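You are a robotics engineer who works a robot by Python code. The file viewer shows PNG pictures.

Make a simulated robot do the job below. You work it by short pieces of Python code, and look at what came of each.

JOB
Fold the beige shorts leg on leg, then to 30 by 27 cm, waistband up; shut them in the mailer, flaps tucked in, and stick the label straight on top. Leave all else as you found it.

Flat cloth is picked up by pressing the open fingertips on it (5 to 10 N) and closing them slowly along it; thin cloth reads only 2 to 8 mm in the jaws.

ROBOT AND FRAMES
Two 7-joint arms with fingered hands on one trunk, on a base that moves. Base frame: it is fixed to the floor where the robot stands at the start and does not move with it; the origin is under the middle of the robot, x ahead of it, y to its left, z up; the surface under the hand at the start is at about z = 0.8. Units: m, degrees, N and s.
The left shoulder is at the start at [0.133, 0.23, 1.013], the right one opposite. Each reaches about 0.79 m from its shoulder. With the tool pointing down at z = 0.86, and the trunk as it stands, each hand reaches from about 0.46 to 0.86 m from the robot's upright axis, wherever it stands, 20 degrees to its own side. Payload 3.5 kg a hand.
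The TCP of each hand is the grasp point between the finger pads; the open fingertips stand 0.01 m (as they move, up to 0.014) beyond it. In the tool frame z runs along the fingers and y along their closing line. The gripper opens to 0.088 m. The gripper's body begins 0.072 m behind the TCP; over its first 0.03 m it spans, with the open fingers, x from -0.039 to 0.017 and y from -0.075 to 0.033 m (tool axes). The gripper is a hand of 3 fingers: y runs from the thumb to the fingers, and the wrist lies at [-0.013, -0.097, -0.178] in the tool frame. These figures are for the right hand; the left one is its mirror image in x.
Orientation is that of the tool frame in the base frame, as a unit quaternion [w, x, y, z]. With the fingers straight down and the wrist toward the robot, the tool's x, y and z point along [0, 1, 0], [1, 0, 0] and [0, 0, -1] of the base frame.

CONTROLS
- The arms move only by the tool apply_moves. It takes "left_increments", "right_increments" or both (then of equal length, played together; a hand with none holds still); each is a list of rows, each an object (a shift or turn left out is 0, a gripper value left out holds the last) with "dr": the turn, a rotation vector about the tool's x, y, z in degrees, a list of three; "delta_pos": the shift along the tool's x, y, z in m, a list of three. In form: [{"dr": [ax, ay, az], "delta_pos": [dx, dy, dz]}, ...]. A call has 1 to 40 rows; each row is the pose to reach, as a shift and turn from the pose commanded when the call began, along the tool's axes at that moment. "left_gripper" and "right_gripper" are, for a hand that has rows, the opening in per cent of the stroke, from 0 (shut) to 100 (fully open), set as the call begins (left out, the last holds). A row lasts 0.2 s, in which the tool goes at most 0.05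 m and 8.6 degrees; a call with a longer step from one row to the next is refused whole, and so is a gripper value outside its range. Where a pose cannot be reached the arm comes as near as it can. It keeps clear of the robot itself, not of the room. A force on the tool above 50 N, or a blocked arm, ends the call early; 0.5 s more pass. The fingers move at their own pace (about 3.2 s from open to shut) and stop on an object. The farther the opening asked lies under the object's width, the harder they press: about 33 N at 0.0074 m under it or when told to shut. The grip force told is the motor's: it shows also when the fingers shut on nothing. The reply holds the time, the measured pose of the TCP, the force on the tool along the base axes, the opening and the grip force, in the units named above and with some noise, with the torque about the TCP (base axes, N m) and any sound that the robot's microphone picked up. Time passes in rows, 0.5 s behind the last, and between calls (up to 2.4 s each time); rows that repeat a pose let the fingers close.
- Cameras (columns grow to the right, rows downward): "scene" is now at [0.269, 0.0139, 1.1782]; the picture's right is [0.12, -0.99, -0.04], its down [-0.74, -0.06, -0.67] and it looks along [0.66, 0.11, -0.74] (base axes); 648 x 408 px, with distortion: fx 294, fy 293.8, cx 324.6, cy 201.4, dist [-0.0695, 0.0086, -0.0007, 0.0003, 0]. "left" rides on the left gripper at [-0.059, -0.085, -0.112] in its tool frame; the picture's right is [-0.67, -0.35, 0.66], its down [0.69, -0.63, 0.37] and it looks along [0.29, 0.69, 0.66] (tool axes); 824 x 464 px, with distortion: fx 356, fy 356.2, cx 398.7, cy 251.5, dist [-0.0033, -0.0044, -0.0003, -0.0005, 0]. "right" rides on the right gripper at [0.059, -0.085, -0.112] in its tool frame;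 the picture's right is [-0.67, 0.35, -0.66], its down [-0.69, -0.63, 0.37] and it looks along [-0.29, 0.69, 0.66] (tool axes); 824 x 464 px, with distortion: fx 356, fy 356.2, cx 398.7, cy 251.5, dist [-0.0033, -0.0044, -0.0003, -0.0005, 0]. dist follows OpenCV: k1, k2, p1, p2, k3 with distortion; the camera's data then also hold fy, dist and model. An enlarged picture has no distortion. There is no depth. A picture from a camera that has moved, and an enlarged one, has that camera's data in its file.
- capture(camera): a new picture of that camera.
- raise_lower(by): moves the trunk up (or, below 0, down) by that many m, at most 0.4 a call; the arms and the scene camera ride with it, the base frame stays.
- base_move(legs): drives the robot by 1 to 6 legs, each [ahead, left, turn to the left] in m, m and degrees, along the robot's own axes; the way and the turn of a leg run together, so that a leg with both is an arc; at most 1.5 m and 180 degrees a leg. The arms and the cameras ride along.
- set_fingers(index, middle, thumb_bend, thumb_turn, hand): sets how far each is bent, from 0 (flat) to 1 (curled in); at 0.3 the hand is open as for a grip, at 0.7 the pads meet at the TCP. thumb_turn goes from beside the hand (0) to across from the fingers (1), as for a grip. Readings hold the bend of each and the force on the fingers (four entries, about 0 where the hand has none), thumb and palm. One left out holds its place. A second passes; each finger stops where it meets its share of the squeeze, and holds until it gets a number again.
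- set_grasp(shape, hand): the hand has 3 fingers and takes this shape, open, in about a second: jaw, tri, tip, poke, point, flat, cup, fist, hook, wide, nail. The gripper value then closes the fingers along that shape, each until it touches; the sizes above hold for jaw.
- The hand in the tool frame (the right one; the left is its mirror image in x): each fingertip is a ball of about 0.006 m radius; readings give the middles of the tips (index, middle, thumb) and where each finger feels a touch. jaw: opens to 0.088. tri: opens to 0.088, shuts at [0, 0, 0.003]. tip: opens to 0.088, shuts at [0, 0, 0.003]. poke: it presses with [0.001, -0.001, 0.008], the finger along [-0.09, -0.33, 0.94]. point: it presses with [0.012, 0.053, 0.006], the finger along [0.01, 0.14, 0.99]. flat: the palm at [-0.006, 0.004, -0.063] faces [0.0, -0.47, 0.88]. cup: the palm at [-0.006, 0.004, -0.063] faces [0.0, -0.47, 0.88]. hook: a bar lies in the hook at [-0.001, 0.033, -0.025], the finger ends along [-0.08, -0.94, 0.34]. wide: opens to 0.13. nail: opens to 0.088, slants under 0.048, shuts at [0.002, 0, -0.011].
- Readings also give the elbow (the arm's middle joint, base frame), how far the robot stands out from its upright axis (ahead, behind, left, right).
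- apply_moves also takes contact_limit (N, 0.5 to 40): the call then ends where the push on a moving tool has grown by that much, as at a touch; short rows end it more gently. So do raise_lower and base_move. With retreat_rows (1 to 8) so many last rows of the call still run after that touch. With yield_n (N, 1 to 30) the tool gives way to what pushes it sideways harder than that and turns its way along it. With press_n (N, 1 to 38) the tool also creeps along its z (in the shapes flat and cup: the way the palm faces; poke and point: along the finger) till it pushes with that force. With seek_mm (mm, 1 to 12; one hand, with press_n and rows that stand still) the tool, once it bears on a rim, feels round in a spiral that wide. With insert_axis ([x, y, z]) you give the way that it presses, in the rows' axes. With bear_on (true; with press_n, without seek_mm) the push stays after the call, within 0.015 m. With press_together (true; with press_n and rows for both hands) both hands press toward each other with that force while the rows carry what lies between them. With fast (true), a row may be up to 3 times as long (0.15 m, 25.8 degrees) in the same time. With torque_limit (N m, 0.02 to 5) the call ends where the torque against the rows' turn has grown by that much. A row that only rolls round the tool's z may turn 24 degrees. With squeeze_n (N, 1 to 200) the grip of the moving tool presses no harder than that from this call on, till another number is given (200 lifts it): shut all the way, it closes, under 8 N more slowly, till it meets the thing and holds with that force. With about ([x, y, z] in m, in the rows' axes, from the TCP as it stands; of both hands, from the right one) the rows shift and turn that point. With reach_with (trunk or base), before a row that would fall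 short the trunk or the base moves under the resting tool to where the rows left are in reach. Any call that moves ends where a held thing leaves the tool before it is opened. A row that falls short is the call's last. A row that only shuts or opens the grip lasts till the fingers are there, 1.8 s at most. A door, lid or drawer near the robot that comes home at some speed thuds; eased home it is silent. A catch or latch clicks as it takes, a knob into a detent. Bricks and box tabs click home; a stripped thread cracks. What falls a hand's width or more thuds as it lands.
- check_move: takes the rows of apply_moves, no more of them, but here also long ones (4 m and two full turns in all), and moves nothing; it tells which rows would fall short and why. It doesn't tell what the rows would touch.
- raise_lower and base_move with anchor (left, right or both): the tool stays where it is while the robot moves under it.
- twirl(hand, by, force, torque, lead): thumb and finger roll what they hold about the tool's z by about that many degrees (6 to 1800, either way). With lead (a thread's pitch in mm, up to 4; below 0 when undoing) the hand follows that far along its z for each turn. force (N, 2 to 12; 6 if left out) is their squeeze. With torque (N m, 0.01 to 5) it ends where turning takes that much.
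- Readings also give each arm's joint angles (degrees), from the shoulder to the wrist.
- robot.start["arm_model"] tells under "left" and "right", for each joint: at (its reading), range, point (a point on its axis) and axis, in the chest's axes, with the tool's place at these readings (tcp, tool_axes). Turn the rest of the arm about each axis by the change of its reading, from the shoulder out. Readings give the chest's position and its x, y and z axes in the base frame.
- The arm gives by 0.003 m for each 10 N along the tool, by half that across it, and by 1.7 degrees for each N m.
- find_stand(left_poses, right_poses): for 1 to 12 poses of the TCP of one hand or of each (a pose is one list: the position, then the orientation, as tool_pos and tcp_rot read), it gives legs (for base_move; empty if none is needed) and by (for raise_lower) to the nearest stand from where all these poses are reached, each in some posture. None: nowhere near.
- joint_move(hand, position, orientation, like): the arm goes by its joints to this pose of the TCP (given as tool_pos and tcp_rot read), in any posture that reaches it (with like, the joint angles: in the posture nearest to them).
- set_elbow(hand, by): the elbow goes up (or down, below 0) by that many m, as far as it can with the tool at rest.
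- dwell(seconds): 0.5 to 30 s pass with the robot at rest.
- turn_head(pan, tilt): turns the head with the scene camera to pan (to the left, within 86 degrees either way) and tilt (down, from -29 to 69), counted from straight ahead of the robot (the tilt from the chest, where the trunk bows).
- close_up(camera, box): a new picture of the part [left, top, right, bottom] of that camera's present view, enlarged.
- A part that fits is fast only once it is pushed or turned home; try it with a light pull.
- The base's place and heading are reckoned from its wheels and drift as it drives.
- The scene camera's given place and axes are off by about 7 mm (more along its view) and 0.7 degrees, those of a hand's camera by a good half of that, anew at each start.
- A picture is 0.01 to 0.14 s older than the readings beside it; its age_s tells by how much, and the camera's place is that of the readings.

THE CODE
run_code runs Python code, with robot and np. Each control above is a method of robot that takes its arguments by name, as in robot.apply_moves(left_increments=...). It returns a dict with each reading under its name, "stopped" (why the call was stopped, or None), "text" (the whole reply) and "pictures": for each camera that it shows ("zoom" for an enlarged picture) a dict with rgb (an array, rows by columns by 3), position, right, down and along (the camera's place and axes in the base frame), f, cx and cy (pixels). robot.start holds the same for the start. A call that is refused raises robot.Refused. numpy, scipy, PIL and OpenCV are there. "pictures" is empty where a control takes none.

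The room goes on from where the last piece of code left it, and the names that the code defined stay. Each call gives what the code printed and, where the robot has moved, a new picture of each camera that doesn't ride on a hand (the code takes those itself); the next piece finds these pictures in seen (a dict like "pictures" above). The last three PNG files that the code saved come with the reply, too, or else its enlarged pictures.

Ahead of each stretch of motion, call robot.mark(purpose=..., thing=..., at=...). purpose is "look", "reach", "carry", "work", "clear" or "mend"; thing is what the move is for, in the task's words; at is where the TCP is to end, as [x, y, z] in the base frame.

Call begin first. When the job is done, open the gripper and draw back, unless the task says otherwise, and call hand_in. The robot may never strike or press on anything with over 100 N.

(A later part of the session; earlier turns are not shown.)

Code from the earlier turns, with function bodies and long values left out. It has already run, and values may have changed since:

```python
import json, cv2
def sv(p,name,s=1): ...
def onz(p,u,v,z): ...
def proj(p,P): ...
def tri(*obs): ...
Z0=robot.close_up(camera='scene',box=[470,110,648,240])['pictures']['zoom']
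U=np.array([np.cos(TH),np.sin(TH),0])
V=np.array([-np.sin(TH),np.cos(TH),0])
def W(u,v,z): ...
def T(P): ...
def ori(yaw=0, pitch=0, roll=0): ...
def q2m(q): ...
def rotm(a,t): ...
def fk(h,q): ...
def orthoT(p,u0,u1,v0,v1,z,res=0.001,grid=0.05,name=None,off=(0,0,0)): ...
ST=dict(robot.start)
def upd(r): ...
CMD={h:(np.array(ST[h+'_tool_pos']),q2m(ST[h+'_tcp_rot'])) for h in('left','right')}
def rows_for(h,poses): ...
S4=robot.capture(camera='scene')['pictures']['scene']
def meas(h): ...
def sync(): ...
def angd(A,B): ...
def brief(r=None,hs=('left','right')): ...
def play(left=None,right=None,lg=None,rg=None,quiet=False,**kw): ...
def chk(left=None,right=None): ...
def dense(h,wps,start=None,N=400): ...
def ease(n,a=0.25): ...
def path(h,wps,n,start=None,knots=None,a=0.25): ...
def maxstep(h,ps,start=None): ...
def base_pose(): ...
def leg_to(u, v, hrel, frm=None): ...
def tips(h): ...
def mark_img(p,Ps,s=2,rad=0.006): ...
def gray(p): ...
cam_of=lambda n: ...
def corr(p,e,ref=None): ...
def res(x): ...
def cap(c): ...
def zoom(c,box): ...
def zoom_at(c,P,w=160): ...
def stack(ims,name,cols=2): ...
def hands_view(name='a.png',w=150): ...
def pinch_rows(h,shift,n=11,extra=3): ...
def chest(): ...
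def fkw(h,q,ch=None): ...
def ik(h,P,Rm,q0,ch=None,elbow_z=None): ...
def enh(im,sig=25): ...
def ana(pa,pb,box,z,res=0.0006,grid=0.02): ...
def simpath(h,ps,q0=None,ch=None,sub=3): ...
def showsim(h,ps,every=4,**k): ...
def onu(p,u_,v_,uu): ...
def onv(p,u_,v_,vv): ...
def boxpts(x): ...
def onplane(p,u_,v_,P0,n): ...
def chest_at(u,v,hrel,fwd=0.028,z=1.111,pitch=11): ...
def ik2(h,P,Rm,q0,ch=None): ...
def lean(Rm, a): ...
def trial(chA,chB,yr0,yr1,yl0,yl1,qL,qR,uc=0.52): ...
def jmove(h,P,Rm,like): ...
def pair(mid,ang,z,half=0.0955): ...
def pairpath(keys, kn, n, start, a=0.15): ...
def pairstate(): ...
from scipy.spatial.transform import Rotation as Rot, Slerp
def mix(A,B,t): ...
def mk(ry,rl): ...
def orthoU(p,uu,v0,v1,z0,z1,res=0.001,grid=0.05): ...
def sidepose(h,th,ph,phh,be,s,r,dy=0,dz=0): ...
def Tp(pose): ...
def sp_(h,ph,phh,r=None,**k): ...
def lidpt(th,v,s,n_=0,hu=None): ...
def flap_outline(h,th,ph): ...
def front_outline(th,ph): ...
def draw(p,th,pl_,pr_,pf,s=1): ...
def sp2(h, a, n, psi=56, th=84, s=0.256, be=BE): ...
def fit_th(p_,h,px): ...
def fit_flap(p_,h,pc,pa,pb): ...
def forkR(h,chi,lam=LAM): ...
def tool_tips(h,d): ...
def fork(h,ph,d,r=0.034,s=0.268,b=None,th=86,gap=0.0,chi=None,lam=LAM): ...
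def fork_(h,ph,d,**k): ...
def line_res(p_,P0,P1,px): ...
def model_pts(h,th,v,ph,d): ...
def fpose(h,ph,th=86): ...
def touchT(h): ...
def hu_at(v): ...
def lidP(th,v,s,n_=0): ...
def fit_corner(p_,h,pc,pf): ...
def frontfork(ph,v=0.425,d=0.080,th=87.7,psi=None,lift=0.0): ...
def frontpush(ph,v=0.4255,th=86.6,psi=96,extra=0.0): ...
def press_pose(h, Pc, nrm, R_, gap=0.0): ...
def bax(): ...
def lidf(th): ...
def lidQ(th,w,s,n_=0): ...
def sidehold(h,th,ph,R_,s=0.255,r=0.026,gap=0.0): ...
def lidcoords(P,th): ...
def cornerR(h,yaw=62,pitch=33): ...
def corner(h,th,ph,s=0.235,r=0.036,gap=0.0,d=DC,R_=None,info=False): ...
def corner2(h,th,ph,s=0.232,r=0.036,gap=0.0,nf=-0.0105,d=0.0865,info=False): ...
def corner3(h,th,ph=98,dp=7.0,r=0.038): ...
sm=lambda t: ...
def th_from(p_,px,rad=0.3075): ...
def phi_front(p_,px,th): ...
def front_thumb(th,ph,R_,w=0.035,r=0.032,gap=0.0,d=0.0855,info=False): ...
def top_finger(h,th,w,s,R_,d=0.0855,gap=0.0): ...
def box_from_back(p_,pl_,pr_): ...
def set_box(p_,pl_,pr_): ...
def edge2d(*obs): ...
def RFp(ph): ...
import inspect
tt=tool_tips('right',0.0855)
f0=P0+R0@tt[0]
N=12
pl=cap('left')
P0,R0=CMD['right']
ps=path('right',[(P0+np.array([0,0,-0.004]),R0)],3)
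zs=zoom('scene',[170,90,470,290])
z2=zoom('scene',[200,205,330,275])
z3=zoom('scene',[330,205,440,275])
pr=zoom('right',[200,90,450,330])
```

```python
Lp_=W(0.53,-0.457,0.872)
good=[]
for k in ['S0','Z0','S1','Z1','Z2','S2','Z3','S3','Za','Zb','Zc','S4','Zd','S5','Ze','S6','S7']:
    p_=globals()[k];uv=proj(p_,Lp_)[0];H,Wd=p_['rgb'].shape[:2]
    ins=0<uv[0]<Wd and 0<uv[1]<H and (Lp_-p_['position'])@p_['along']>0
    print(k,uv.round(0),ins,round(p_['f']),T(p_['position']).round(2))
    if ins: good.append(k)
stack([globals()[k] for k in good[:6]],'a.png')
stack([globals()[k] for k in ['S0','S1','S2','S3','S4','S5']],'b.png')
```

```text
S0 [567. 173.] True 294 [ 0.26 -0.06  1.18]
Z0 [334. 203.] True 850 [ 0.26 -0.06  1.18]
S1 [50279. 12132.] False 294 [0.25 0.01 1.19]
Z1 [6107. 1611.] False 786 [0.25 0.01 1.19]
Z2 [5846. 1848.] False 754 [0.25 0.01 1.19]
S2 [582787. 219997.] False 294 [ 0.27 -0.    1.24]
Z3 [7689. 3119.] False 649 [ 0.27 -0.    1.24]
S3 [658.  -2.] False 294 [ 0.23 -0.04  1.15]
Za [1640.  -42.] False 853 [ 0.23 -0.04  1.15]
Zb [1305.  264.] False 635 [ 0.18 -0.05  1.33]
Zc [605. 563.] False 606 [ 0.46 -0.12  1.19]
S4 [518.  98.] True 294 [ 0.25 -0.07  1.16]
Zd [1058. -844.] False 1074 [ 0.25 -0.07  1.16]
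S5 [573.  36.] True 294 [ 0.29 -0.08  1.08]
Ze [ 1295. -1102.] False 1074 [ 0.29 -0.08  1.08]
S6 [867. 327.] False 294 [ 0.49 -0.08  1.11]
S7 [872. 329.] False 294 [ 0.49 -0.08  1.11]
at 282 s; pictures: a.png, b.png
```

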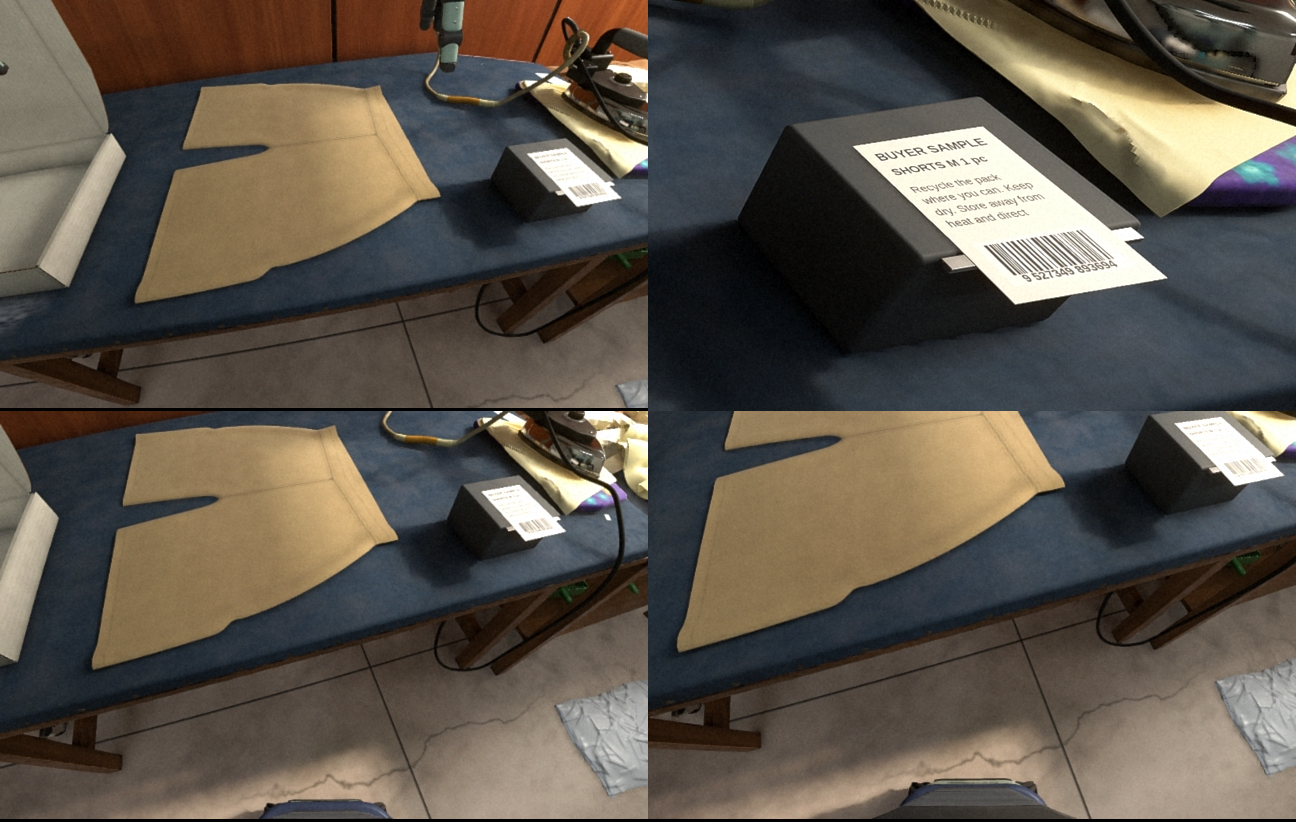

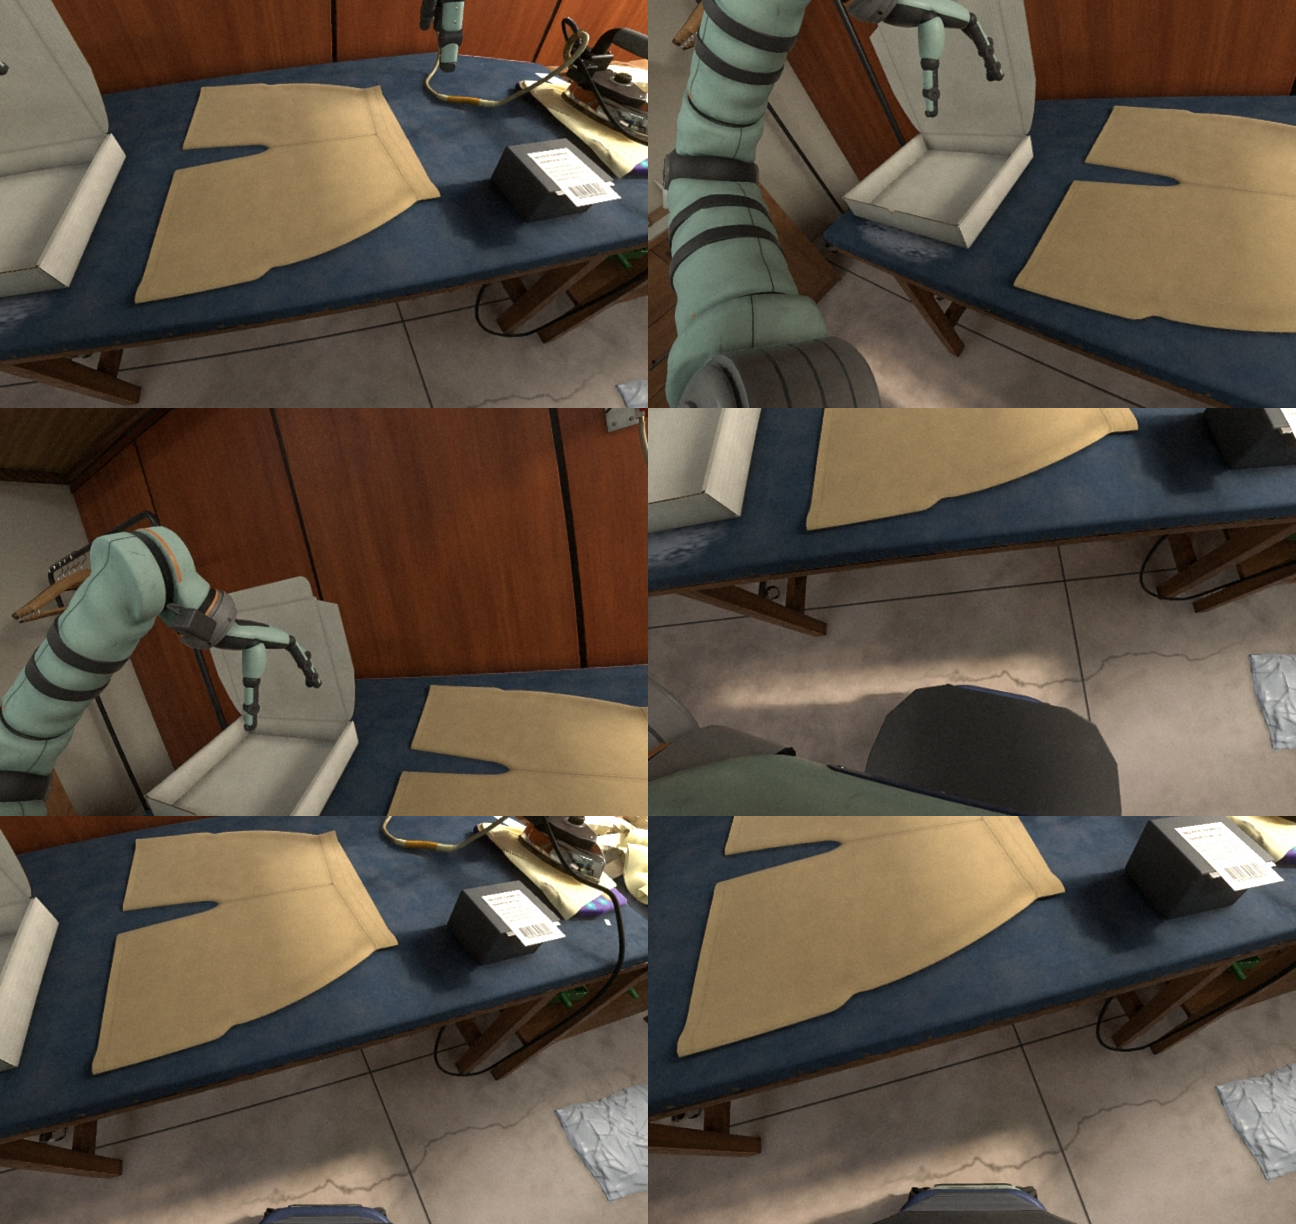

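```python
for px in [(205,145),(337,127),(518,278),(367,303)]: print(T(onz(Z0,*px,0.872)).round(4))
print('bar',[T(onz(Z0,*px,0.870)).round(3) for px in [(298,270),(495,238)]])
print('bag',[T(onz(S4,*px,0.0)).round(2) for px in [(555,295),(590,388),(640,270)]])
print('cord',[T(onz(S4,*px,z_)).round(2) for px,z_ in [((622,140),0.81),((560,20),0.95),((440,240),0.4)]])
C,CR=chest();print(T(C),base_pose(),np.degrees(Rot.from_matrix(CR).as_euler('ZYX')))
def chest_for(u,v,hrel,dz=0):
    b=base_pose();C,CR=chest();Rz=Rot.from_euler('z',np.radians(hrel-b[2])).as_matrix()
    return W(u,v,0)+Rz@(C-W(b[0],b[1],0))+np.array([0,0,dz]),Rz@CR
RB=ori(180,-90);print(T(RB[:,2]),T(RB[:,1]),angd(RB,CMD['right'][1]))
for bu,bv,bh in [(0.0,0.0,-8),(0.0,-0.08,-8),(-0.05,-0.05,-8),(0.05,0,-8)]:
    ch=chest_for(bu,bv,bh)
    for q0 in ([30,30,-30,90,-60,30,0],[30,30,-30,90,100,-60,-60],[30,20,-30,90,60,-30,-100]):
        q,e,a,pts=ik2('right',W(0.483,-0.457,0.872),RB,np.array(q0,float),ch)
        print((bu,bv),q.round(0),round(e,4),round(a,1),'elbow',T(pts[3]).round(2),'wrist',T(pts[5]).round(2))
```

```text
[ 0.5841 -0.4233  0.872 ]
[ 0.5848 -0.501   0.872 ]
[ 0.4693 -0.5013  0.872 ]
[ 0.4675 -0.4251  0.872 ]
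bar [array([ 0.493, -0.412,  0.87 ]), array([ 0.495, -0.515,  0.87 ])]
bag [array([ 0.27, -1.04,  0.  ]), array([-0.05, -0.96,  0.  ]), array([ 0.24, -1.5 ,  0.  ])]
cord [array([ 0.45, -0.67,  0.81]), array([ 0.6 , -0.54,  0.95]), array([ 0.5 , -0.48,  0.4 ])]
[0.1554 0.5313 1.1635] [ 0.1489  0.5345 -8.1   ] [ 7.0761  7.1293 -0.035 ]
[ 1.  0. -0.] [-0. -0. -1.] 161.66225037867414
(0.0, 0.0) [   8.   53.  -10.  106. -156.   48.    8.] 0.0 0.0 elbow [ 0.02 -0.49  0.97] wrist [ 0.31 -0.44  0.97]
(0.0, 0.0) [  17.   71.  -31.  106.   36.  -36. -122.] 0.0 0.0 elbow [ 0.04 -0.53  1.05] wrist [ 0.31 -0.44  0.97]
(0.0, 0.0) [  14.   68.  -27.  106.   39.  -38. -128.] 0.0 0.0 elbow [ 0.04 -0.52  1.04] wrist [ 0.31 -0.44  0.97]
(0.0, -0.08) [  11.   50.  -15.  112. -162.   54.   11.] 0.0068 5.2 elbow [ 0.03 -0.56  0.96] wrist [ 0.31 -0.47  0.97]
(0.0, -0.08) [  20.   63.  -35.  115.   29.  -52. -110.] 0.0 0.0 elbow [ 0.06 -0.59  1.02] wrist [ 0.31 -0.44  0.97]
(0.0, -0.08) [  15.   56.  -27.  114.   33.  -55. -120.] 0.0 0.0 elbow [ 0.05 -0.57  0.99] wrist [ 0.31 -0.44  0.97]
(-0.05, -0.05) [  22.   53.  -24.  101. -162.   49.   18.] 0.002 1.6 elbow [ 0.03 -0.54  0.98] wrist [ 0.31 -0.45  0.97]
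(-0.05, -0.05) [  29.   62.  -39.  102.   35.  -45. -118.] 0.0 0.0 elbow [ 0.05 -0.56  1.03] wrist [ 0.31 -0.44  0.97]
(-0.05, -0.05) [  25.   58.  -32.  102.   38.  -47. -125.] 0.0 0.0 elbow [ 0.04 -0.55  1.  ] wrist [ 0.31 -0.44  0.97]
(0.05, 0) [  -3.   51.   -2.  114. -156.   49.    4.] 0.0 0.0 elbow [ 0.02 -0.48  0.97] wrist [ 0.31 -0.44  0.97]
(0.05, 0) [   3.   73.  -23.  114.   31.  -35. -120.] 0.0 0.0 elbow [ 0.05 -0.53  1.06] wrist [ 0.31 -0.44  0.97]
(0.05, 0) [   1.   69.  -18.  114.   36.  -37. -126.] 0.0 0.0 elbow [ 0.04 -0.53  1.04] wrist [ 0.31 -0.44  0.97]
at 282 s; pictures: none, as the robot has not moved
```

```python
sync()
BT=(0.02,-0.03)
b=base_pose();off=np.array([b[0]-BT[0],b[1]-BT[1],0])
Pr0,Rr0=CMD['right'];Pl0,Rl0=CMD['left'];tr=T(Pr0);tl=T(Pl0)
RB=ori(180,-90)
end=np.array([0.40,-0.46,0.905])+off
wr=[(W(tr[0]-0.005,tr[1]-0.01,tr[2]+0.06),Rr0),(W(0.54,0.42,0.99),mix(Rr0,RB,0.35)),(W(0.54,0.22,0.97),mix(Rr0,RB,0.75)),(W(*end),RB)]
Rp=path('right',wr,30,knots=[0,0.17,0.47,0.77,1],a=0.15)
Rl1=ori(-70,5)
Lp=path('left',[(W(tl[0]-0.002,tl[1]+0.004,tl[2]+0.06),Rl0),(W(0.72,0.68,0.99),Rl1)],16,knots=[0,0.45,1],a=0.25)
Lp=Lp+[Lp[-1]]*14
print(maxstep('right',Rp),maxstep('left',Lp));chk(Lp,Rp)
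o_=showsim('right',Rp,every=3);showsim('left',Lp,every=8)
for i in range(2,30,3):
    p_,R_=Rp[i];print(i,'tips',[T(p_+R_@t_).round(3) for t_ in tool_tips('right',0.08)[1:]],'cam',T(p_+R_@np.array([0.059,-0.085,-0.112])).round(3))
# placing pose check
for bu,bv in [(0.08,0.54),(0.05,0.58),(0.12,0.54)]:
    ch=chest_for(bu,bv,-8)
    q,e,a,pts=ik2('right',W(0.59,0.533,0.89),ori(180-3.4,-73),o_[-1][0],ch)
    print((bu,bv),q.round(0),round(e,4),round(a,1),'elbow',T(pts[3]).round(2),'wrist',T(pts[5]).round(2))
    q,e,a,pts=ik2('left',W(0.675,0.528,0.87),ori(-90,0),np.array(ST['left_joint angles']),ch)
    print('  L',q.round(0),round(e,4),round(a,1),'elbow',T(pts[3]).round(2),'wrist',T(pts[5]).round(2))
```

```text
(np.float64(0.0315), np.float64(8.09)) (np.float64(0.0142), np.float64(3.01))
every row is in reach
r 2 [  37.    6.  -63.  118.   27. -100.   73.] elbow [0.324 0.278 0.902] wrist [0.381 0.531 1.024] err 0.000
r 5 [  37.    4.  -58.  123.   33. -109.   73.] elbow [0.326 0.29  0.903] wrist [0.38  0.523 1.061] err 0.000
r 8 [  43.    5.  -51.  127.   51. -124.   61.] elbow [0.358 0.283 0.925] wrist [0.397 0.5   1.109] err 0.000
r 11 [  49.   16.  -41.  132.   72. -134.   47.] elbow [0.383 0.229 0.954] wrist [0.421 0.44  1.146] err 0.000
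r 14 [  48.   28.  -36.  137.   82. -135.   26.] elbow [0.374 0.164 0.974] wrist [0.422 0.383 1.154] err 0.000
r 17 [  40.   40.  -30.  143.   80. -129.   -5.] elbow [0.326 0.106 0.976] wrist [0.41  0.327 1.14 ] err 0.000
r 20 [  18.    9.   -1.  144.   69. -141.  -68.] elbow [0.243 0.235 0.872] wrist [0.395 0.264 1.114] err 0.001
r 23 [   6.   23.    6.  142.   62. -112. -106.] elbow [0.172 0.166 0.882] wrist [0.378 0.204 1.079] err 0.000
r 26 [  -5.   28.   13.  134.   57.  -84. -143.] elbow [0.104 0.146 0.897] wrist [0.36  0.145 1.029] err 0.000
r 29 [ -10.   30.   14.  129.   57.  -72. -161.] elbow [0.081 0.139 0.907] wrist [0.351 0.117 1.002] err 0.000
l 7 [ 40.  27.  10.  77. 101. -95. -28.] elbow [0.437 0.849 0.954] wrist [0.711 0.842 1.041] err 0.000
l 15 [  48.   39.   -4.   90.  109. -112.    3.] elbow [0.467 0.884 1.009] wrist [0.694 0.79  1.159] err 0.000
l 23 [  48.   39.   -4.   90.  109. -112.    3.] elbow [0.467 0.884 1.009] wrist [0.694 0.79  1.159] err 0.000
l 29 [  48.   39.   -4.   90.  109. -112.    3.] elbow [0.467 0.884 1.009] wrist [0.694 0.79  1.159] err 0.000
2 tips [array([0.533, 0.624, 0.883]), array([0.461, 0.593, 0.865])] cam [0.369 0.607 0.963]
5 tips [array([0.532, 0.616, 0.921]), array([0.46 , 0.585, 0.903])] cam [0.368 0.599 1.   ]
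8 tips [array([0.541, 0.584, 0.955]), array([0.479, 0.534, 0.943])] cam [0.376 0.554 1.029]
11 tips [array([0.56 , 0.509, 0.982]), array([0.511, 0.445, 0.982])] cam [0.398 0.464 1.054]
14 tips [array([0.562, 0.435, 0.983]), array([0.528, 0.364, 1.   ])] cam [0.406 0.374 1.058]
17 tips [array([0.554, 0.357, 0.968]), array([0.535, 0.289, 1.005])] cam [0.408 0.285 1.052]
20 tips [array([0.547, 0.277, 0.948]), array([0.541, 0.221, 1.005])] cam [0.413 0.198 1.044]
23 tips [array([0.542, 0.205, 0.924]), array([0.541, 0.167, 0.995])] cam [0.418 0.127 1.033]
26 tips [array([0.535, 0.142, 0.886]), array([0.535, 0.123, 0.964])] cam [0.418 0.069 1.006]
29 tips [array([0.532, 0.113, 0.865]), array([0.53 , 0.104, 0.945])] cam [0.417 0.045 0.99 ]
(0.08, 0.54) [  32.  -21.  -28.   90.   10. -109. -114.] 0.0 0.0 elbow [0.23 0.41 0.92] wrist [0.45 0.55 1.03]
  L [  60.   12.   -8.   55.   87. -105.  -29.] 0.0 0.0 elbow [0.43 0.73 1.  ] wrist [0.69 0.62 1.05]
(0.05, 0.58) [  34.  -21.  -19.   90.    8. -105. -124.] 0.0 0.0 elbow [0.21 0.45 0.92] wrist [0.45 0.55 1.03]
  L [ 75.   7.  -6.  26.  81. -92. -44.] 0.0 0.0 elbow [0.42 0.73 1.07] wrist [0.69 0.62 1.05]
(0.12, 0.54) [  24.  -21.  -34.   99.    9. -114. -113.] 0.0 0.0 elbow [0.24 0.41 0.9 ] wrist [0.45 0.55 1.03]
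  L [  52.   13.  -12.   71.   90. -109.  -19.] 0.0 0.0 elbow [0.44 0.76 0.97] wrist [0.69 0.62 1.05]
at 282 s; pictures: scene
```

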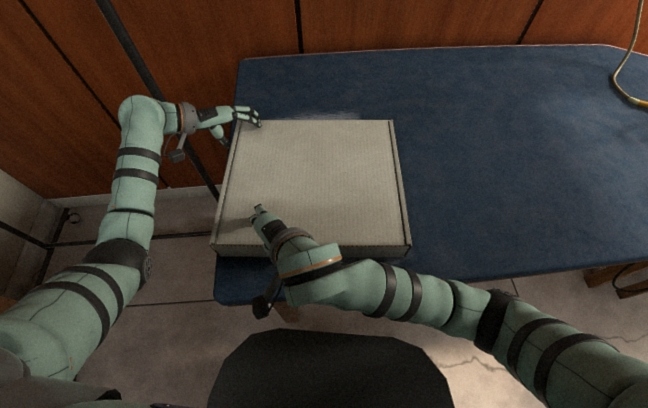

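```python
BT=(0.0,-0.10)
b=base_pose();off=np.array([b[0]-BT[0],b[1]-BT[1],0])
YH=10
RB=ori(180+YH,-90)
end=np.array([0.40,-0.475,0.905])+off
wr=[(W(tr[0]+0.003,tr[1]-0.01,tr[2]+0.06),Rr0),(W(0.585,0.45,0.96),mix(Rr0,RB,0.33)),(W(0.60,0.27,0.945),mix(Rr0,RB,0.72)),(W(*end),RB)]
Rp=path('right',wr,32,knots=[0,0.17,0.45,0.75,1],a=0.15)
Lp=path('left',[(W(tl[0]-0.002,tl[1]+0.004,tl[2]+0.05),Rl0),(W(0.72,0.68,0.96),Rl1)],14,knots=[0,0.45,1],a=0.25)
Lp=Lp+[Lp[-1]]*18
print(end,maxstep('right',Rp),maxstep('left',Lp));chk(Lp,Rp)
o_=showsim('right',Rp,every=3);showsim('left',Lp,every=16)
for i in range(1,32,2):
    p_,R_=Rp[i];print(i,'tips',[T(p_+R_@t_).round(3) for t_ in tool_tips('right',0.07)[1:]],'cam',T(p_+R_@np.array([0.059,-0.085,-0.112])).round(3))
for i in range(0,8):
    p_,R_=Lp[i];print(i,'Ltips',[lidcoords(p_+R_@t_,0).round(3) for t_ in tool_tips('left',0.0855)[1:]])
```

```text
[0.5489 0.1595 0.905 ] (np.float64(0.0287), np.float64(7.67)) (np.float64(0.0139), np.float64(3.44))
every row is in reach
r 2 [ 37.   6. -62. 117.  27. -99.  73.] elbow [0.326 0.277 0.903] wrist [0.385 0.532 1.023] err 0.000
r 5 [  38.    4.  -58.  121.   33. -107.   72.] elbow [0.331 0.288 0.906] wrist [0.387 0.525 1.058] err 0.000
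r 8 [  45.    7.  -54.  123.   45. -114.   61.] elbow [0.363 0.274 0.929] wrist [0.406 0.509 1.089] err 0.000
r 11 [  52.   19.  -49.  124.   58. -112.   42.] elbow [0.394 0.216 0.97 ] wrist [0.446 0.46  1.113] err 0.000
r 14 [  54.   32.  -47.  126.   64. -106.   19.] elbow [0.393 0.156 1.002] wrist [0.464 0.409 1.119] err 0.000
r 17 [ 53.  44. -48. 130.  63. -99.  -5.] elbow [0.368 0.101 1.026] wrist [0.461 0.36  1.109] err 0.000
r 20 [ 48.  58. -49. 133.  58. -86. -33.] elbow [0.324 0.05  1.053] wrist [0.452 0.304 1.09 ] err 0.000
r 23 [ 43.  70. -50. 133.  49. -70. -58.] elbow [0.276 0.014 1.085] wrist [0.439 0.25  1.067] err 0.000
r 26 [ 35.  82. -53. 133.  34. -53. -77.] elbow [ 0.226 -0.007  1.119] wrist [0.412 0.197 1.038] err 0.000
r 29 [ 26.  89. -53. 131.  15. -39. -86.] elbow [ 0.19  -0.015  1.144] wrist [0.381 0.153 1.01 ] err 0.000
r 31 [ 23.  91. -53. 131.   9. -36. -86.] elbow [ 0.181 -0.015  1.149] wrist [0.372 0.141 1.002] err 0.000
l 15 [  45.   36.   -3.   89.  105. -110.   -1.] elbow [0.457 0.878 0.991] wrist [0.694 0.79  1.129] err 0.000
l 31 [  45.   36.   -3.   89.  105. -110.   -1.] elbow [0.457 0.878 0.991] wrist [0.694 0.79  1.129] err 0.000
1 tips [array([0.532, 0.623, 0.872]), array([0.469, 0.596, 0.856])] cam [0.373 0.608 0.953]
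3 tips [array([0.533, 0.62 , 0.893]), array([0.47 , 0.594, 0.878])] cam [0.373 0.606 0.974]
5 tips [array([0.535, 0.615, 0.916]), array([0.471, 0.588, 0.901])] cam [0.375 0.601 0.997]
7 tips [array([0.541, 0.606, 0.933]), array([0.481, 0.571, 0.918])] cam [0.38  0.585 1.009]
9 tips [array([0.562, 0.576, 0.947]), array([0.51 , 0.531, 0.936])] cam [0.4   0.545 1.017]
11 tips [array([0.588, 0.534, 0.957]), array([0.543, 0.48 , 0.951])] cam [0.426 0.491 1.022]
13 tips [array([0.605, 0.49 , 0.959]), array([0.569, 0.43 , 0.962])] cam [0.446 0.436 1.023]
15 tips [array([0.607, 0.451, 0.955]), array([0.58 , 0.387, 0.967])] cam [0.454 0.384 1.02 ]
17 tips [array([0.608, 0.408, 0.947]), array([0.59 , 0.344, 0.971])] cam [0.461 0.33  1.015]
19 tips [array([0.607, 0.363, 0.938]), array([0.597, 0.303, 0.973])] cam [0.468 0.276 1.012]
21 tips [array([0.605, 0.32 , 0.927]), array([0.602, 0.266, 0.973])] cam [0.476 0.227 1.01 ]
23 tips [array([0.602, 0.279, 0.916]), array([0.602, 0.235, 0.971])] cam [0.481 0.184 1.008]
25 tips [array([0.591, 0.241, 0.903]), array([0.593, 0.208, 0.965])] cam [0.477 0.146 1.004]
27 tips [array([0.573, 0.206, 0.888]), array([0.575, 0.183, 0.955])] cam [0.466 0.113 0.998]
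29 tips [array([0.558, 0.18 , 0.876]), array([0.558, 0.167, 0.945])] cam [0.455 0.091 0.993]
31 tips [array([0.55 , 0.169, 0.87 ]), array([0.55, 0.16, 0.94])] cam [0.449 0.082 0.99 ]
0 Ltips [array([ 0.132,  0.002, -0.006]), array([0.197, 0.046, 0.029])]
1 Ltips [array([ 0.133,  0.002, -0.011]), array([0.198, 0.046, 0.024])]
2 Ltips [array([ 0.134,  0.002, -0.019]), array([0.199, 0.046, 0.016])]
3 Ltips [array([ 0.135,  0.003, -0.029]), array([0.2  , 0.047, 0.006])]
4 Ltips [array([ 0.135,  0.003, -0.039]), array([ 0.2  ,  0.047, -0.004])]
5 Ltips [array([ 0.135,  0.004, -0.049]), array([ 0.2  ,  0.048, -0.014])]
6 Ltips [array([ 0.135,  0.005, -0.058]), array([ 0.201,  0.049, -0.025])]
7 Ltips [array([ 0.133,  0.009, -0.066]), array([ 0.201,  0.053, -0.038])]
at 282 s; pictures: scene
```

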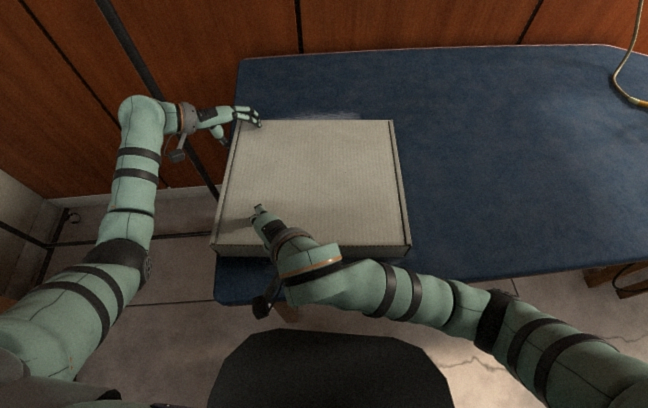

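```python
robot.mark(purpose='clear',thing='mailer',at=[float(x) for x in Rp[-1][0]])
r=play(Lp,Rp)
print(T(ST['right_elbow']),T(ST['left_elbow']))
S33=cap('scene');zs=zoom('scene',[170,90,470,290]);z2=zoom('scene',[200,205,330,275]);z3=zoom('scene',[300,205,430,275]);pl=cap('left')
stack([zs,z2,z3,pl],'a.png')
```

```text
left T [0.7199 0.6797 0.958 ] F [-1.2  0.4  0.2] open 0.0731 grip 0.0 ff [0.1, 0.1, 0.0, 0.0, 0.0, 0.0] q [44.1, 36.5, -2.6, 90.6, 106.1, -111.0, 0.1]
right T [0.5518 0.1596 0.903 ] F [1.1 3.1 3.5] open 0.0737 grip 0.0 ff [0.0, 0.0, 0.1, 0.0, 0.0, 0.0] q [27.3, 92.2, -57.5, 131.4, 7.6, -36.1, -83.6]
t 289.6 base [0.0055, 0.5548, 6.9] chest [0.0141, 0.5523, 1.1627] [-0.24, 0.215]
[ 0.1885 -0.0153  1.157 ] [0.4572 0.8796 0.99  ]
at 290 s; pictures: scene, a.png
```

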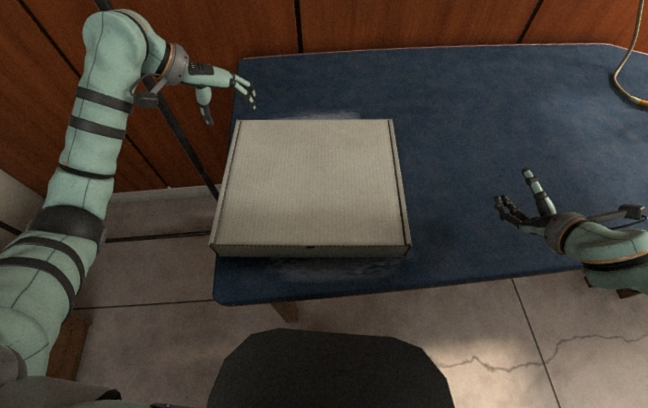

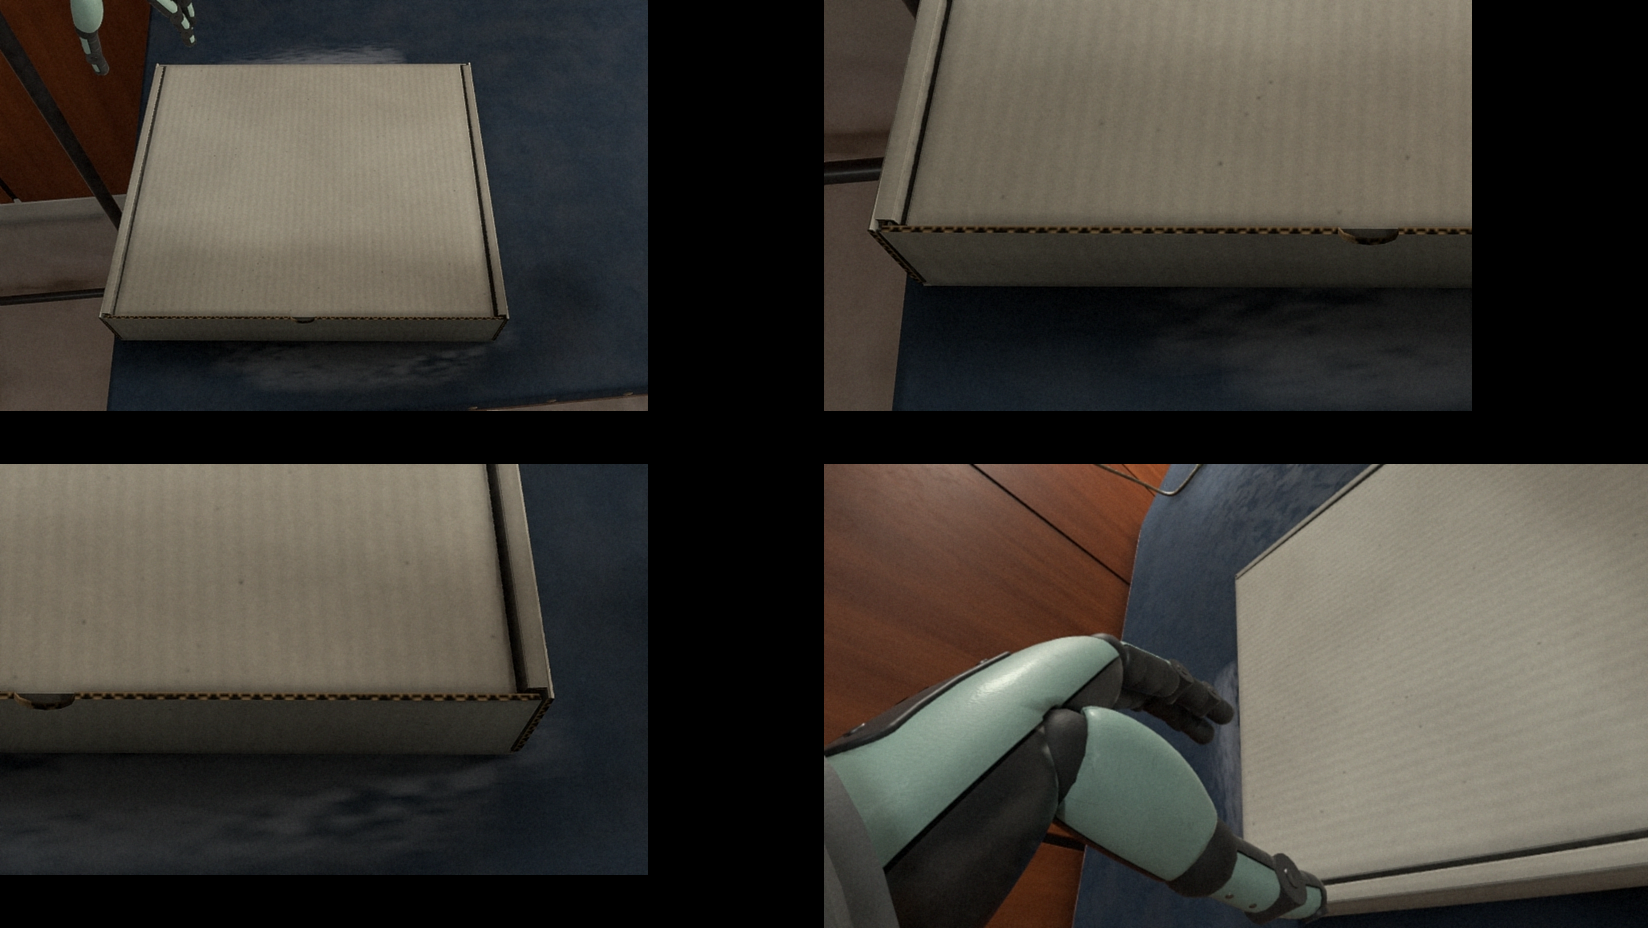

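```python
ZM0=zs
robot.mark(purpose='reach',thing='label',at=[float(x) for x in W(0.41,-0.475,0.903)])
r=upd(robot.turn_head(pan=-30,tilt=48));sync()
S34=cap('scene')
print(leg_to(0.01,-0.10,base_pose()[2]),ST.get('robot stands out'),[k for k in ST])
print(proj(S34,W(0.53,-0.46,0.872)))
```

```text
[-0.04813373747903375, -0.6478136498753386, 0.0] None ['stopped', 'text', 't', 'left_tool_pos', 'left_tcp_rot', 'left_ft_force', 'left_moment', 'left_opening', 'left_grasp_force', 'left_shape', 'left_bend', 'left_finger forces', 'left_fingertips', 'left_joint angles', 'left_elbow', 'right_tool_pos', 'right_tcp_rot', 'right_ft_force', 'right_moment', 'right_opening', 'right_grasp_force', 'right_shape', 'right_bend', 'right_finger forces', 'right_fingertips', 'right_joint angles', 'right_elbow', 'trunk travel left (down, up)', 'robot x, y, heading', 'stands out', 'chest position', 'chest axes', 'head pan, tilt', 'pictures', 'arm_model', "left joints allow a turn about the tool's z of", "right joints allow a turn about the tool's z of", 'left_mean force', 'right_mean force', 'the left forearm leant on something, up to 7 N', 'right_touch', 'left_touch', 'stops so far', 'stopped in row 26 (left hand)']
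[[500.7774  93.3396]]
at 291 s; pictures: scene
```

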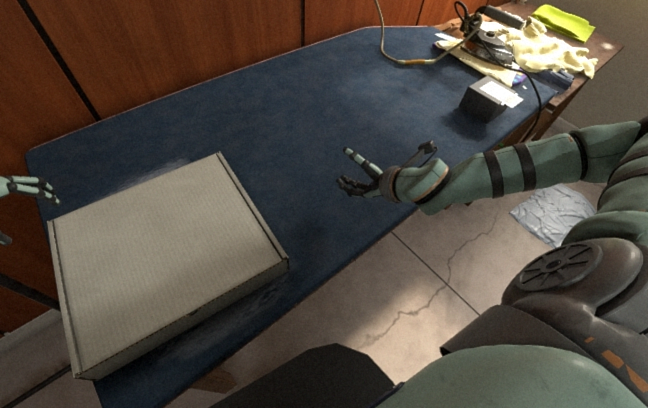

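```python
ZL0=zoom('scene',[440,55,548,123]);sv(ZL0,'a.png');print(ST['stands out'])
```

```text
[0.59, 0.26, 0.46, 0.61]
at 291 s; pictures: a.png
```

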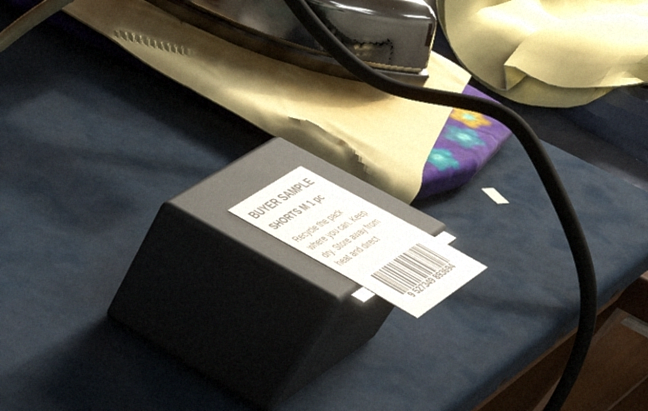

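```python
c=[T(onz(ZL0,*px,0.872)) for px in [(229,210),(302,166),(488,267),(418,318)]]
print(np.round(c,4))
near=(c[2]+c[3])/2
hT=T(meas('right')[0]);b=base_pose()
tgt=np.array([near[0]-0.065,near[1]-0.012])
d=tgt-hT[:2];print(near,d,b[:2]+d)
assert abs(b[1]+d[1]+0.10)<0.04 and abs(b[0]+d[0])<0.04
robot.mark(purpose='reach',thing='label',at=[float(x) for x in W(tgt[0],tgt[1],hT[2])])
r=upd(robot.base_move(legs=[leg_to(b[0]+d[0],b[1]+d[1],b[2])]));sync();brief(r);print(base_pose())
S35=cap('scene');ZL1=zoom_at('scene',W(0.51,-0.46,0.872),130);R35=cap('right')
sv(ZL1,'a.png');sv(R35,'b.png')
```

```text
[[ 0.5833 -0.42    0.872 ]
 [ 0.5857 -0.4965  0.872 ]
 [ 0.4707 -0.4988  0.872 ]
 [ 0.4679 -0.4218  0.872 ]]
[ 0.4693 -0.4603  0.872 ] [-0.1474 -0.6319] [ 0.0015 -0.0973]
left T [0.5713 0.0541 0.958 ] F [-1.7  1.3  2. ] open 0.0731 grip 0.1 ff [0.0, 0.0, 0.0, 0.0, 0.1, 0.0] q [44.1, 36.5, -2.7, 90.6, 106.1, -111.0, 0.0]
right T [ 0.4021 -0.4657  0.9026] F [2.5 2.3 2.7] open 0.0737 grip 0.0 ff [0.0, 0.0, 0.0, 0.0, 0.1, 0.0] q [27.3, 92.2, -57.5, 131.4, 7.5, -36.1, -83.6]
t 295.0 base [0.0241, -0.0914, 6.9] chest [0.0319, -0.0897, 1.1627] [-0.239, 0.215]
[-0.0004 -0.0945 -8.1   ]
at 295 s; pictures: scene, a.png, b.png
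```

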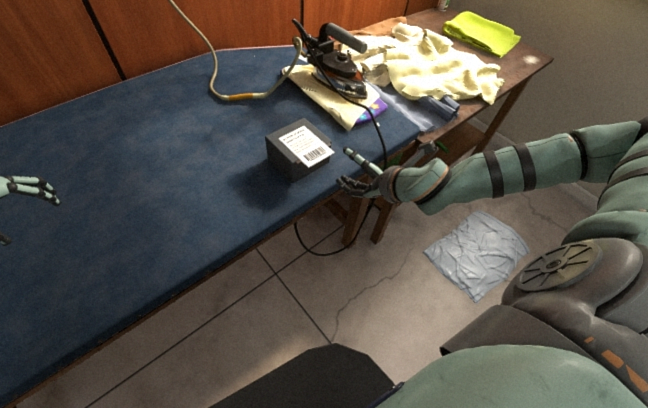

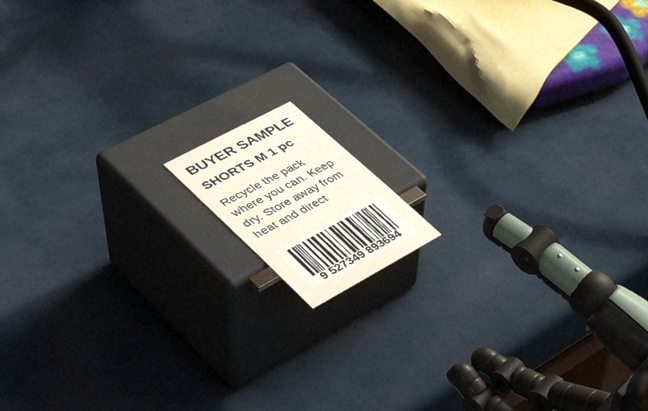

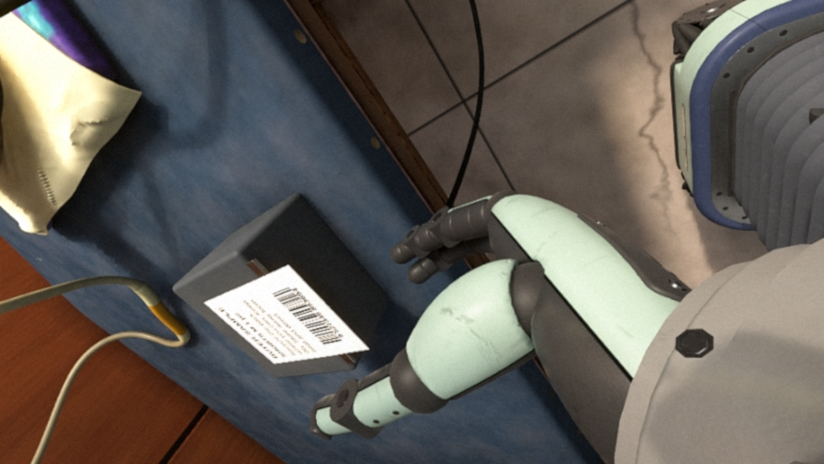

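```python
ZR1=zoom('right',[160,230,420,390]);sv(ZR1,'a.png')
def quad(p_,guess,thr=None,band=5):
    g=cv2.cvtColor(p_['rgb'],cv2.COLOR_RGB2GRAY).astype(np.float32);g=cv2.GaussianBlur(g,(0,0),0.8)
    G=np.array(guess,float);c0=G.mean(0);Ls=[]
    from scipy.ndimage import map_coordinates
    for i in range(4):
        a,b=G[i],G[(i+1)%4];d=(b-a)/np.linalg.norm(b-a);n=np.array([-d[1],d[0]])
        if n@(a-c0)<0:n=-n
        pts=[]
        for t in np.linspace(0.08,0.92,40):
            s=np.arange(-band,band+.01,0.25);X=a+(b-a)*t+s[:,None]*n
            v=map_coordinates(g,[X[:,1],X[:,0]],order=1);dv=-np.gradient(v);k=np.argmax(dv)
            if dv[k]>(thr or 2): pts.append(X[k])
        pts=np.array(pts,np.float32);vx,vy,x0,y0=cv2.fitLine(pts,cv2.DIST_L1,0,0.01,0.01).ravel();Ls.append((np.array([x0,y0]),np.array([vx,vy])))
    out=[]
    for i in range(4):
        (p1,d1),(p2,d2)=Ls[i-1],Ls[i];t=np.linalg.solve(np.array([d1,-d2]).T,p2-p1);out.append(p1+t[0]*d1)
    return np.array(out)
qs=quad(ZL1,[(164,163),(290,101),(441,235),(311,308)])
qr=quad(R35,[(274,364),(204,302),(289,264),(369,350)],band=4)
print(qs.round(1),qr.round(1))
LC=[]
for a,b_ in zip(qs,qr):
    X,e=tri((ZL1,*a),(R35,*b_));LC.append(X);print(T(X).round(4),e)
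LC=np.array(LC);print([round(np.linalg.norm(LC[i]-LC[i-1]),4) for i in range(4)])
for z_ in (0.868,0.872,0.876):
    print(z_,[T(onz(R35,*b_,z_))[:2].round(4) for b_ in qr],[T(onz(ZL1,*b_,z_))[:2].round(4) for b_ in qs])
print('tips proj',proj(R35,tips('right')).round(0),proj(ZL1,tips('right')).round(0))
```

```text
[[162.8 163.7]
 [289.8 100.8]
 [442.2 233.9]
 [313.  307.9]] [[273.6 363.5]
 [202.8 302.1]
 [288.3 264.4]
 [370.1 349.3]]
[ 0.5817 -0.4143  0.8728] [0.0012, 0.0012]
[ 0.5846 -0.4913  0.873 ] [0.0012, 0.0012]
[ 0.4681 -0.495   0.8731] [0.0007, 0.0007]
[ 0.4651 -0.4179  0.8732] [0.0007, 0.0007]
[np.float64(0.1167), np.float64(0.0771), np.float64(0.1166), np.float64(0.0771)]
0.868 [array([ 0.5963, -0.4084]), array([ 0.5998, -0.4892]), array([ 0.4767, -0.4928]), array([ 0.4736, -0.412 ])] [array([ 0.5849, -0.4159]), array([ 0.588 , -0.4935]), array([ 0.4711, -0.498 ]), array([ 0.468 , -0.4203])]
0.872 [array([ 0.5865, -0.4129]), array([ 0.5899, -0.4911]), array([ 0.4709, -0.4945]), array([ 0.4679, -0.4164])] [array([ 0.581 , -0.4138]), array([ 0.5842, -0.4907]), array([ 0.4681, -0.4952]), array([ 0.4651, -0.4181])]
0.876 [array([ 0.5767, -0.4175]), array([ 0.58 , -0.493]), array([ 0.465 , -0.4963]), array([ 0.4621, -0.4208])] [array([ 0.5772, -0.4116]), array([ 0.5803, -0.4879]), array([ 0.4652, -0.4923]), array([ 0.4622, -0.4159])]
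tips proj [[406. 254.]
 [422. 274.]
 [338. 417.]] [[484. 359.]
 [463. 374.]
 [500. 228.]]
at 295 s; pictures: a.png
```

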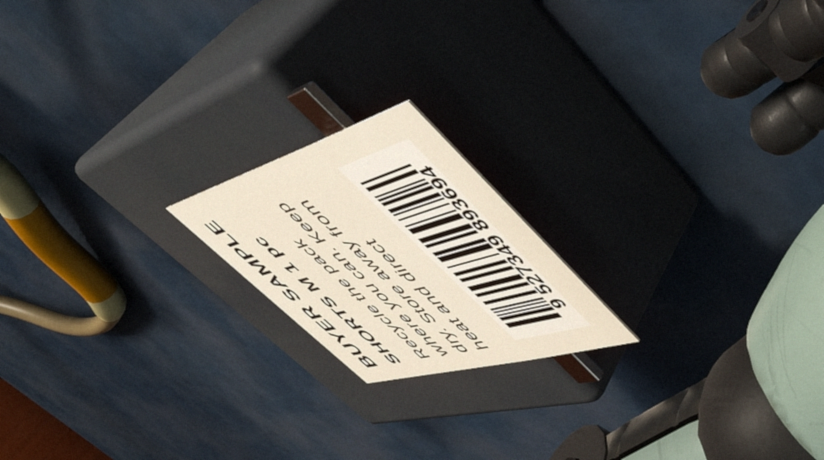

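```python
print('bar',[T(onz(ZR1,*px,0.871)).round(4) for px in [(312,83),(603,378)]],[T(onz(ZL1,*px,0.871)).round(4) for px in [(426,193),(257,288)]])
nearC=(LC[2]+LC[3])/2;ax=(LC[0]+LC[1])/2-nearC;ax[2]=0;ax/=np.linalg.norm(ax);print(np.degrees(np.arctan2(ax@V,ax@U)))
PG=nearC+ax*0.0095;PG[2]=0.8725
RB=ori(180+YH,-90)
hd=RB[:,2]
Rp=path('right',[(PG-hd*0.035+np.array([0,0,0.003]),RB),(PG,RB)],11,a=0.3)
print(T(PG),maxstep('right',Rp));chk(None,Rp)
robot.mark(purpose='reach',thing='label',at=[float(x) for x in PG])
r=play(None,Rp,rg=30)
print([T(x).round(4) for x in tips('right')])
ZL2=zoom_at('scene',W(0.49,-0.46,0.872),110);R36=cap('right');ZR2=zoom('right',[230,200,530,420])
sv(ZL2,'a.png');sv(ZR2,'b.png')
```

```text
bar [array([ 0.4943, -0.5054,  0.871 ]), array([ 0.492 , -0.4041,  0.871 ])] [array([ 0.4946, -0.5068,  0.871 ]), array([ 0.4899, -0.4051,  0.871 ])]
1.7780688472630823
[ 0.4761 -0.4562  0.8725] (np.float64(0.0106), np.float64(0.14))
every row is in reach
left T [0.5716 0.055  0.9577] F [-1.8  1.6  2.3] open 0.0731 grip 0.1 ff [0.1, 0.0, 0.0, 0.0, 0.0, 0.0] q [44.0, 36.5, -2.6, 90.6, 106.1, -111.0, 0.1]
right T [ 0.4762 -0.4558  0.8729] F [1.2 2.6 3.3] open 0.0267 grip 0.1 ff [0.0, 0.0, 0.0, 0.0, 0.1, 0.1] q [38.9, 78.6, -63.8, 116.4, 15.1, -34.8, -93.4]
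t 298.2 base [0.0241, -0.0913, 6.9] chest [0.0324, -0.0886, 1.1627] [-0.239, 0.215]
[array([ 0.4814, -0.46  ,  0.8541]), array([ 0.4772, -0.4468,  0.8538]), array([ 0.4787, -0.4553,  0.8933])]
at 298 s; pictures: scene, a.png, b.png
```

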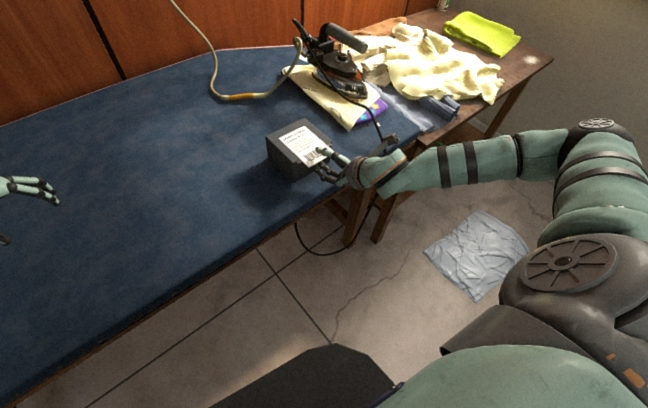

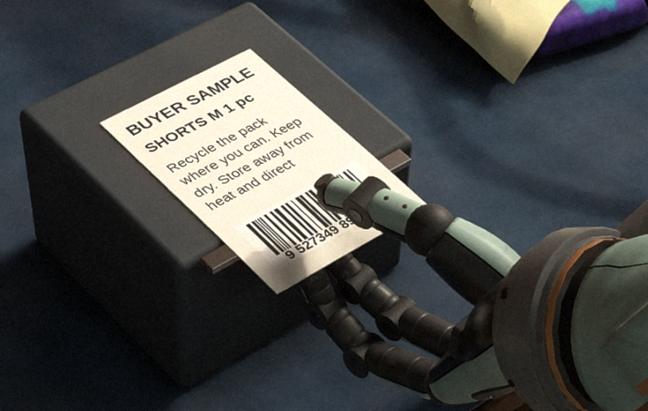

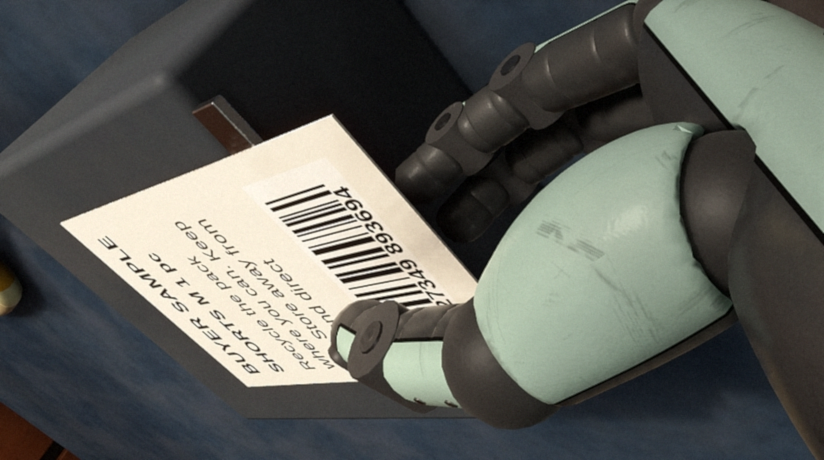

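```python
for a,b_ in [((410,100),(332,114)),((167,208),(61,223)),((367,383),(249,386))]:
    X,e=tri((ZR1,*a),(ZR2,*b_));print(T(X).round(4),e)
P0,R0=CMD['right']
robot.mark(purpose='work',thing='label',at=[float(x) for x in P0])
r=play(None,[(P0,R0)]*2,rg=0,squeeze_n=12)
print([T(x).round(4) for x in tips('right')],touchT('right'))
ZL3=zoom_at('scene',W(0.49,-0.46,0.872),110);ZR3=zoom('right',[230,200,530,420])
sv(ZL3,'a.png');sv(ZR3,'b.png')
```

```text
[ 0.4692 -0.4943  0.8732] [0.0003, 0.0003]
[ 0.5563 -0.4965  0.8852] [0.0002, 0.0002]
[ 0.5719 -0.4193  0.8778] [0.0001, 0.0001]
left T [0.5716 0.0548 0.9578] F [-2.   1.7  2.4] open 0.0731 grip 0.0 ff [0.0, 0.1, 0.0, 0.1, 0.1, 0.1] q [44.0, 36.5, -2.6, 90.7, 106.1, -111.0, 0.1]
right T [ 0.4763 -0.4557  0.8729] F [0.7 4.5 3.3] open 0.0 grip 11.9 ff [8.2, 3.7, 0.1, 0.0, 12.2, 0.0] q [38.9, 78.6, -63.8, 116.4, 15.1, -34.8, -93.4]
t 300.3 base [0.0241, -0.0912, 6.9] chest [0.0324, -0.0888, 1.1627] [-0.239, 0.215]
[array([ 0.4799, -0.4593,  0.8734]), array([ 0.4781, -0.4475,  0.8712]), array([ 0.4784, -0.4556,  0.8806])] [array([ 0.4794, -0.4603,  0.8757]), array([ 0.4774, -0.4474,  0.8762]), array([ 0.4783, -0.4546,  0.8768])]
at 300 s; pictures: scene, a.png, b.png
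```

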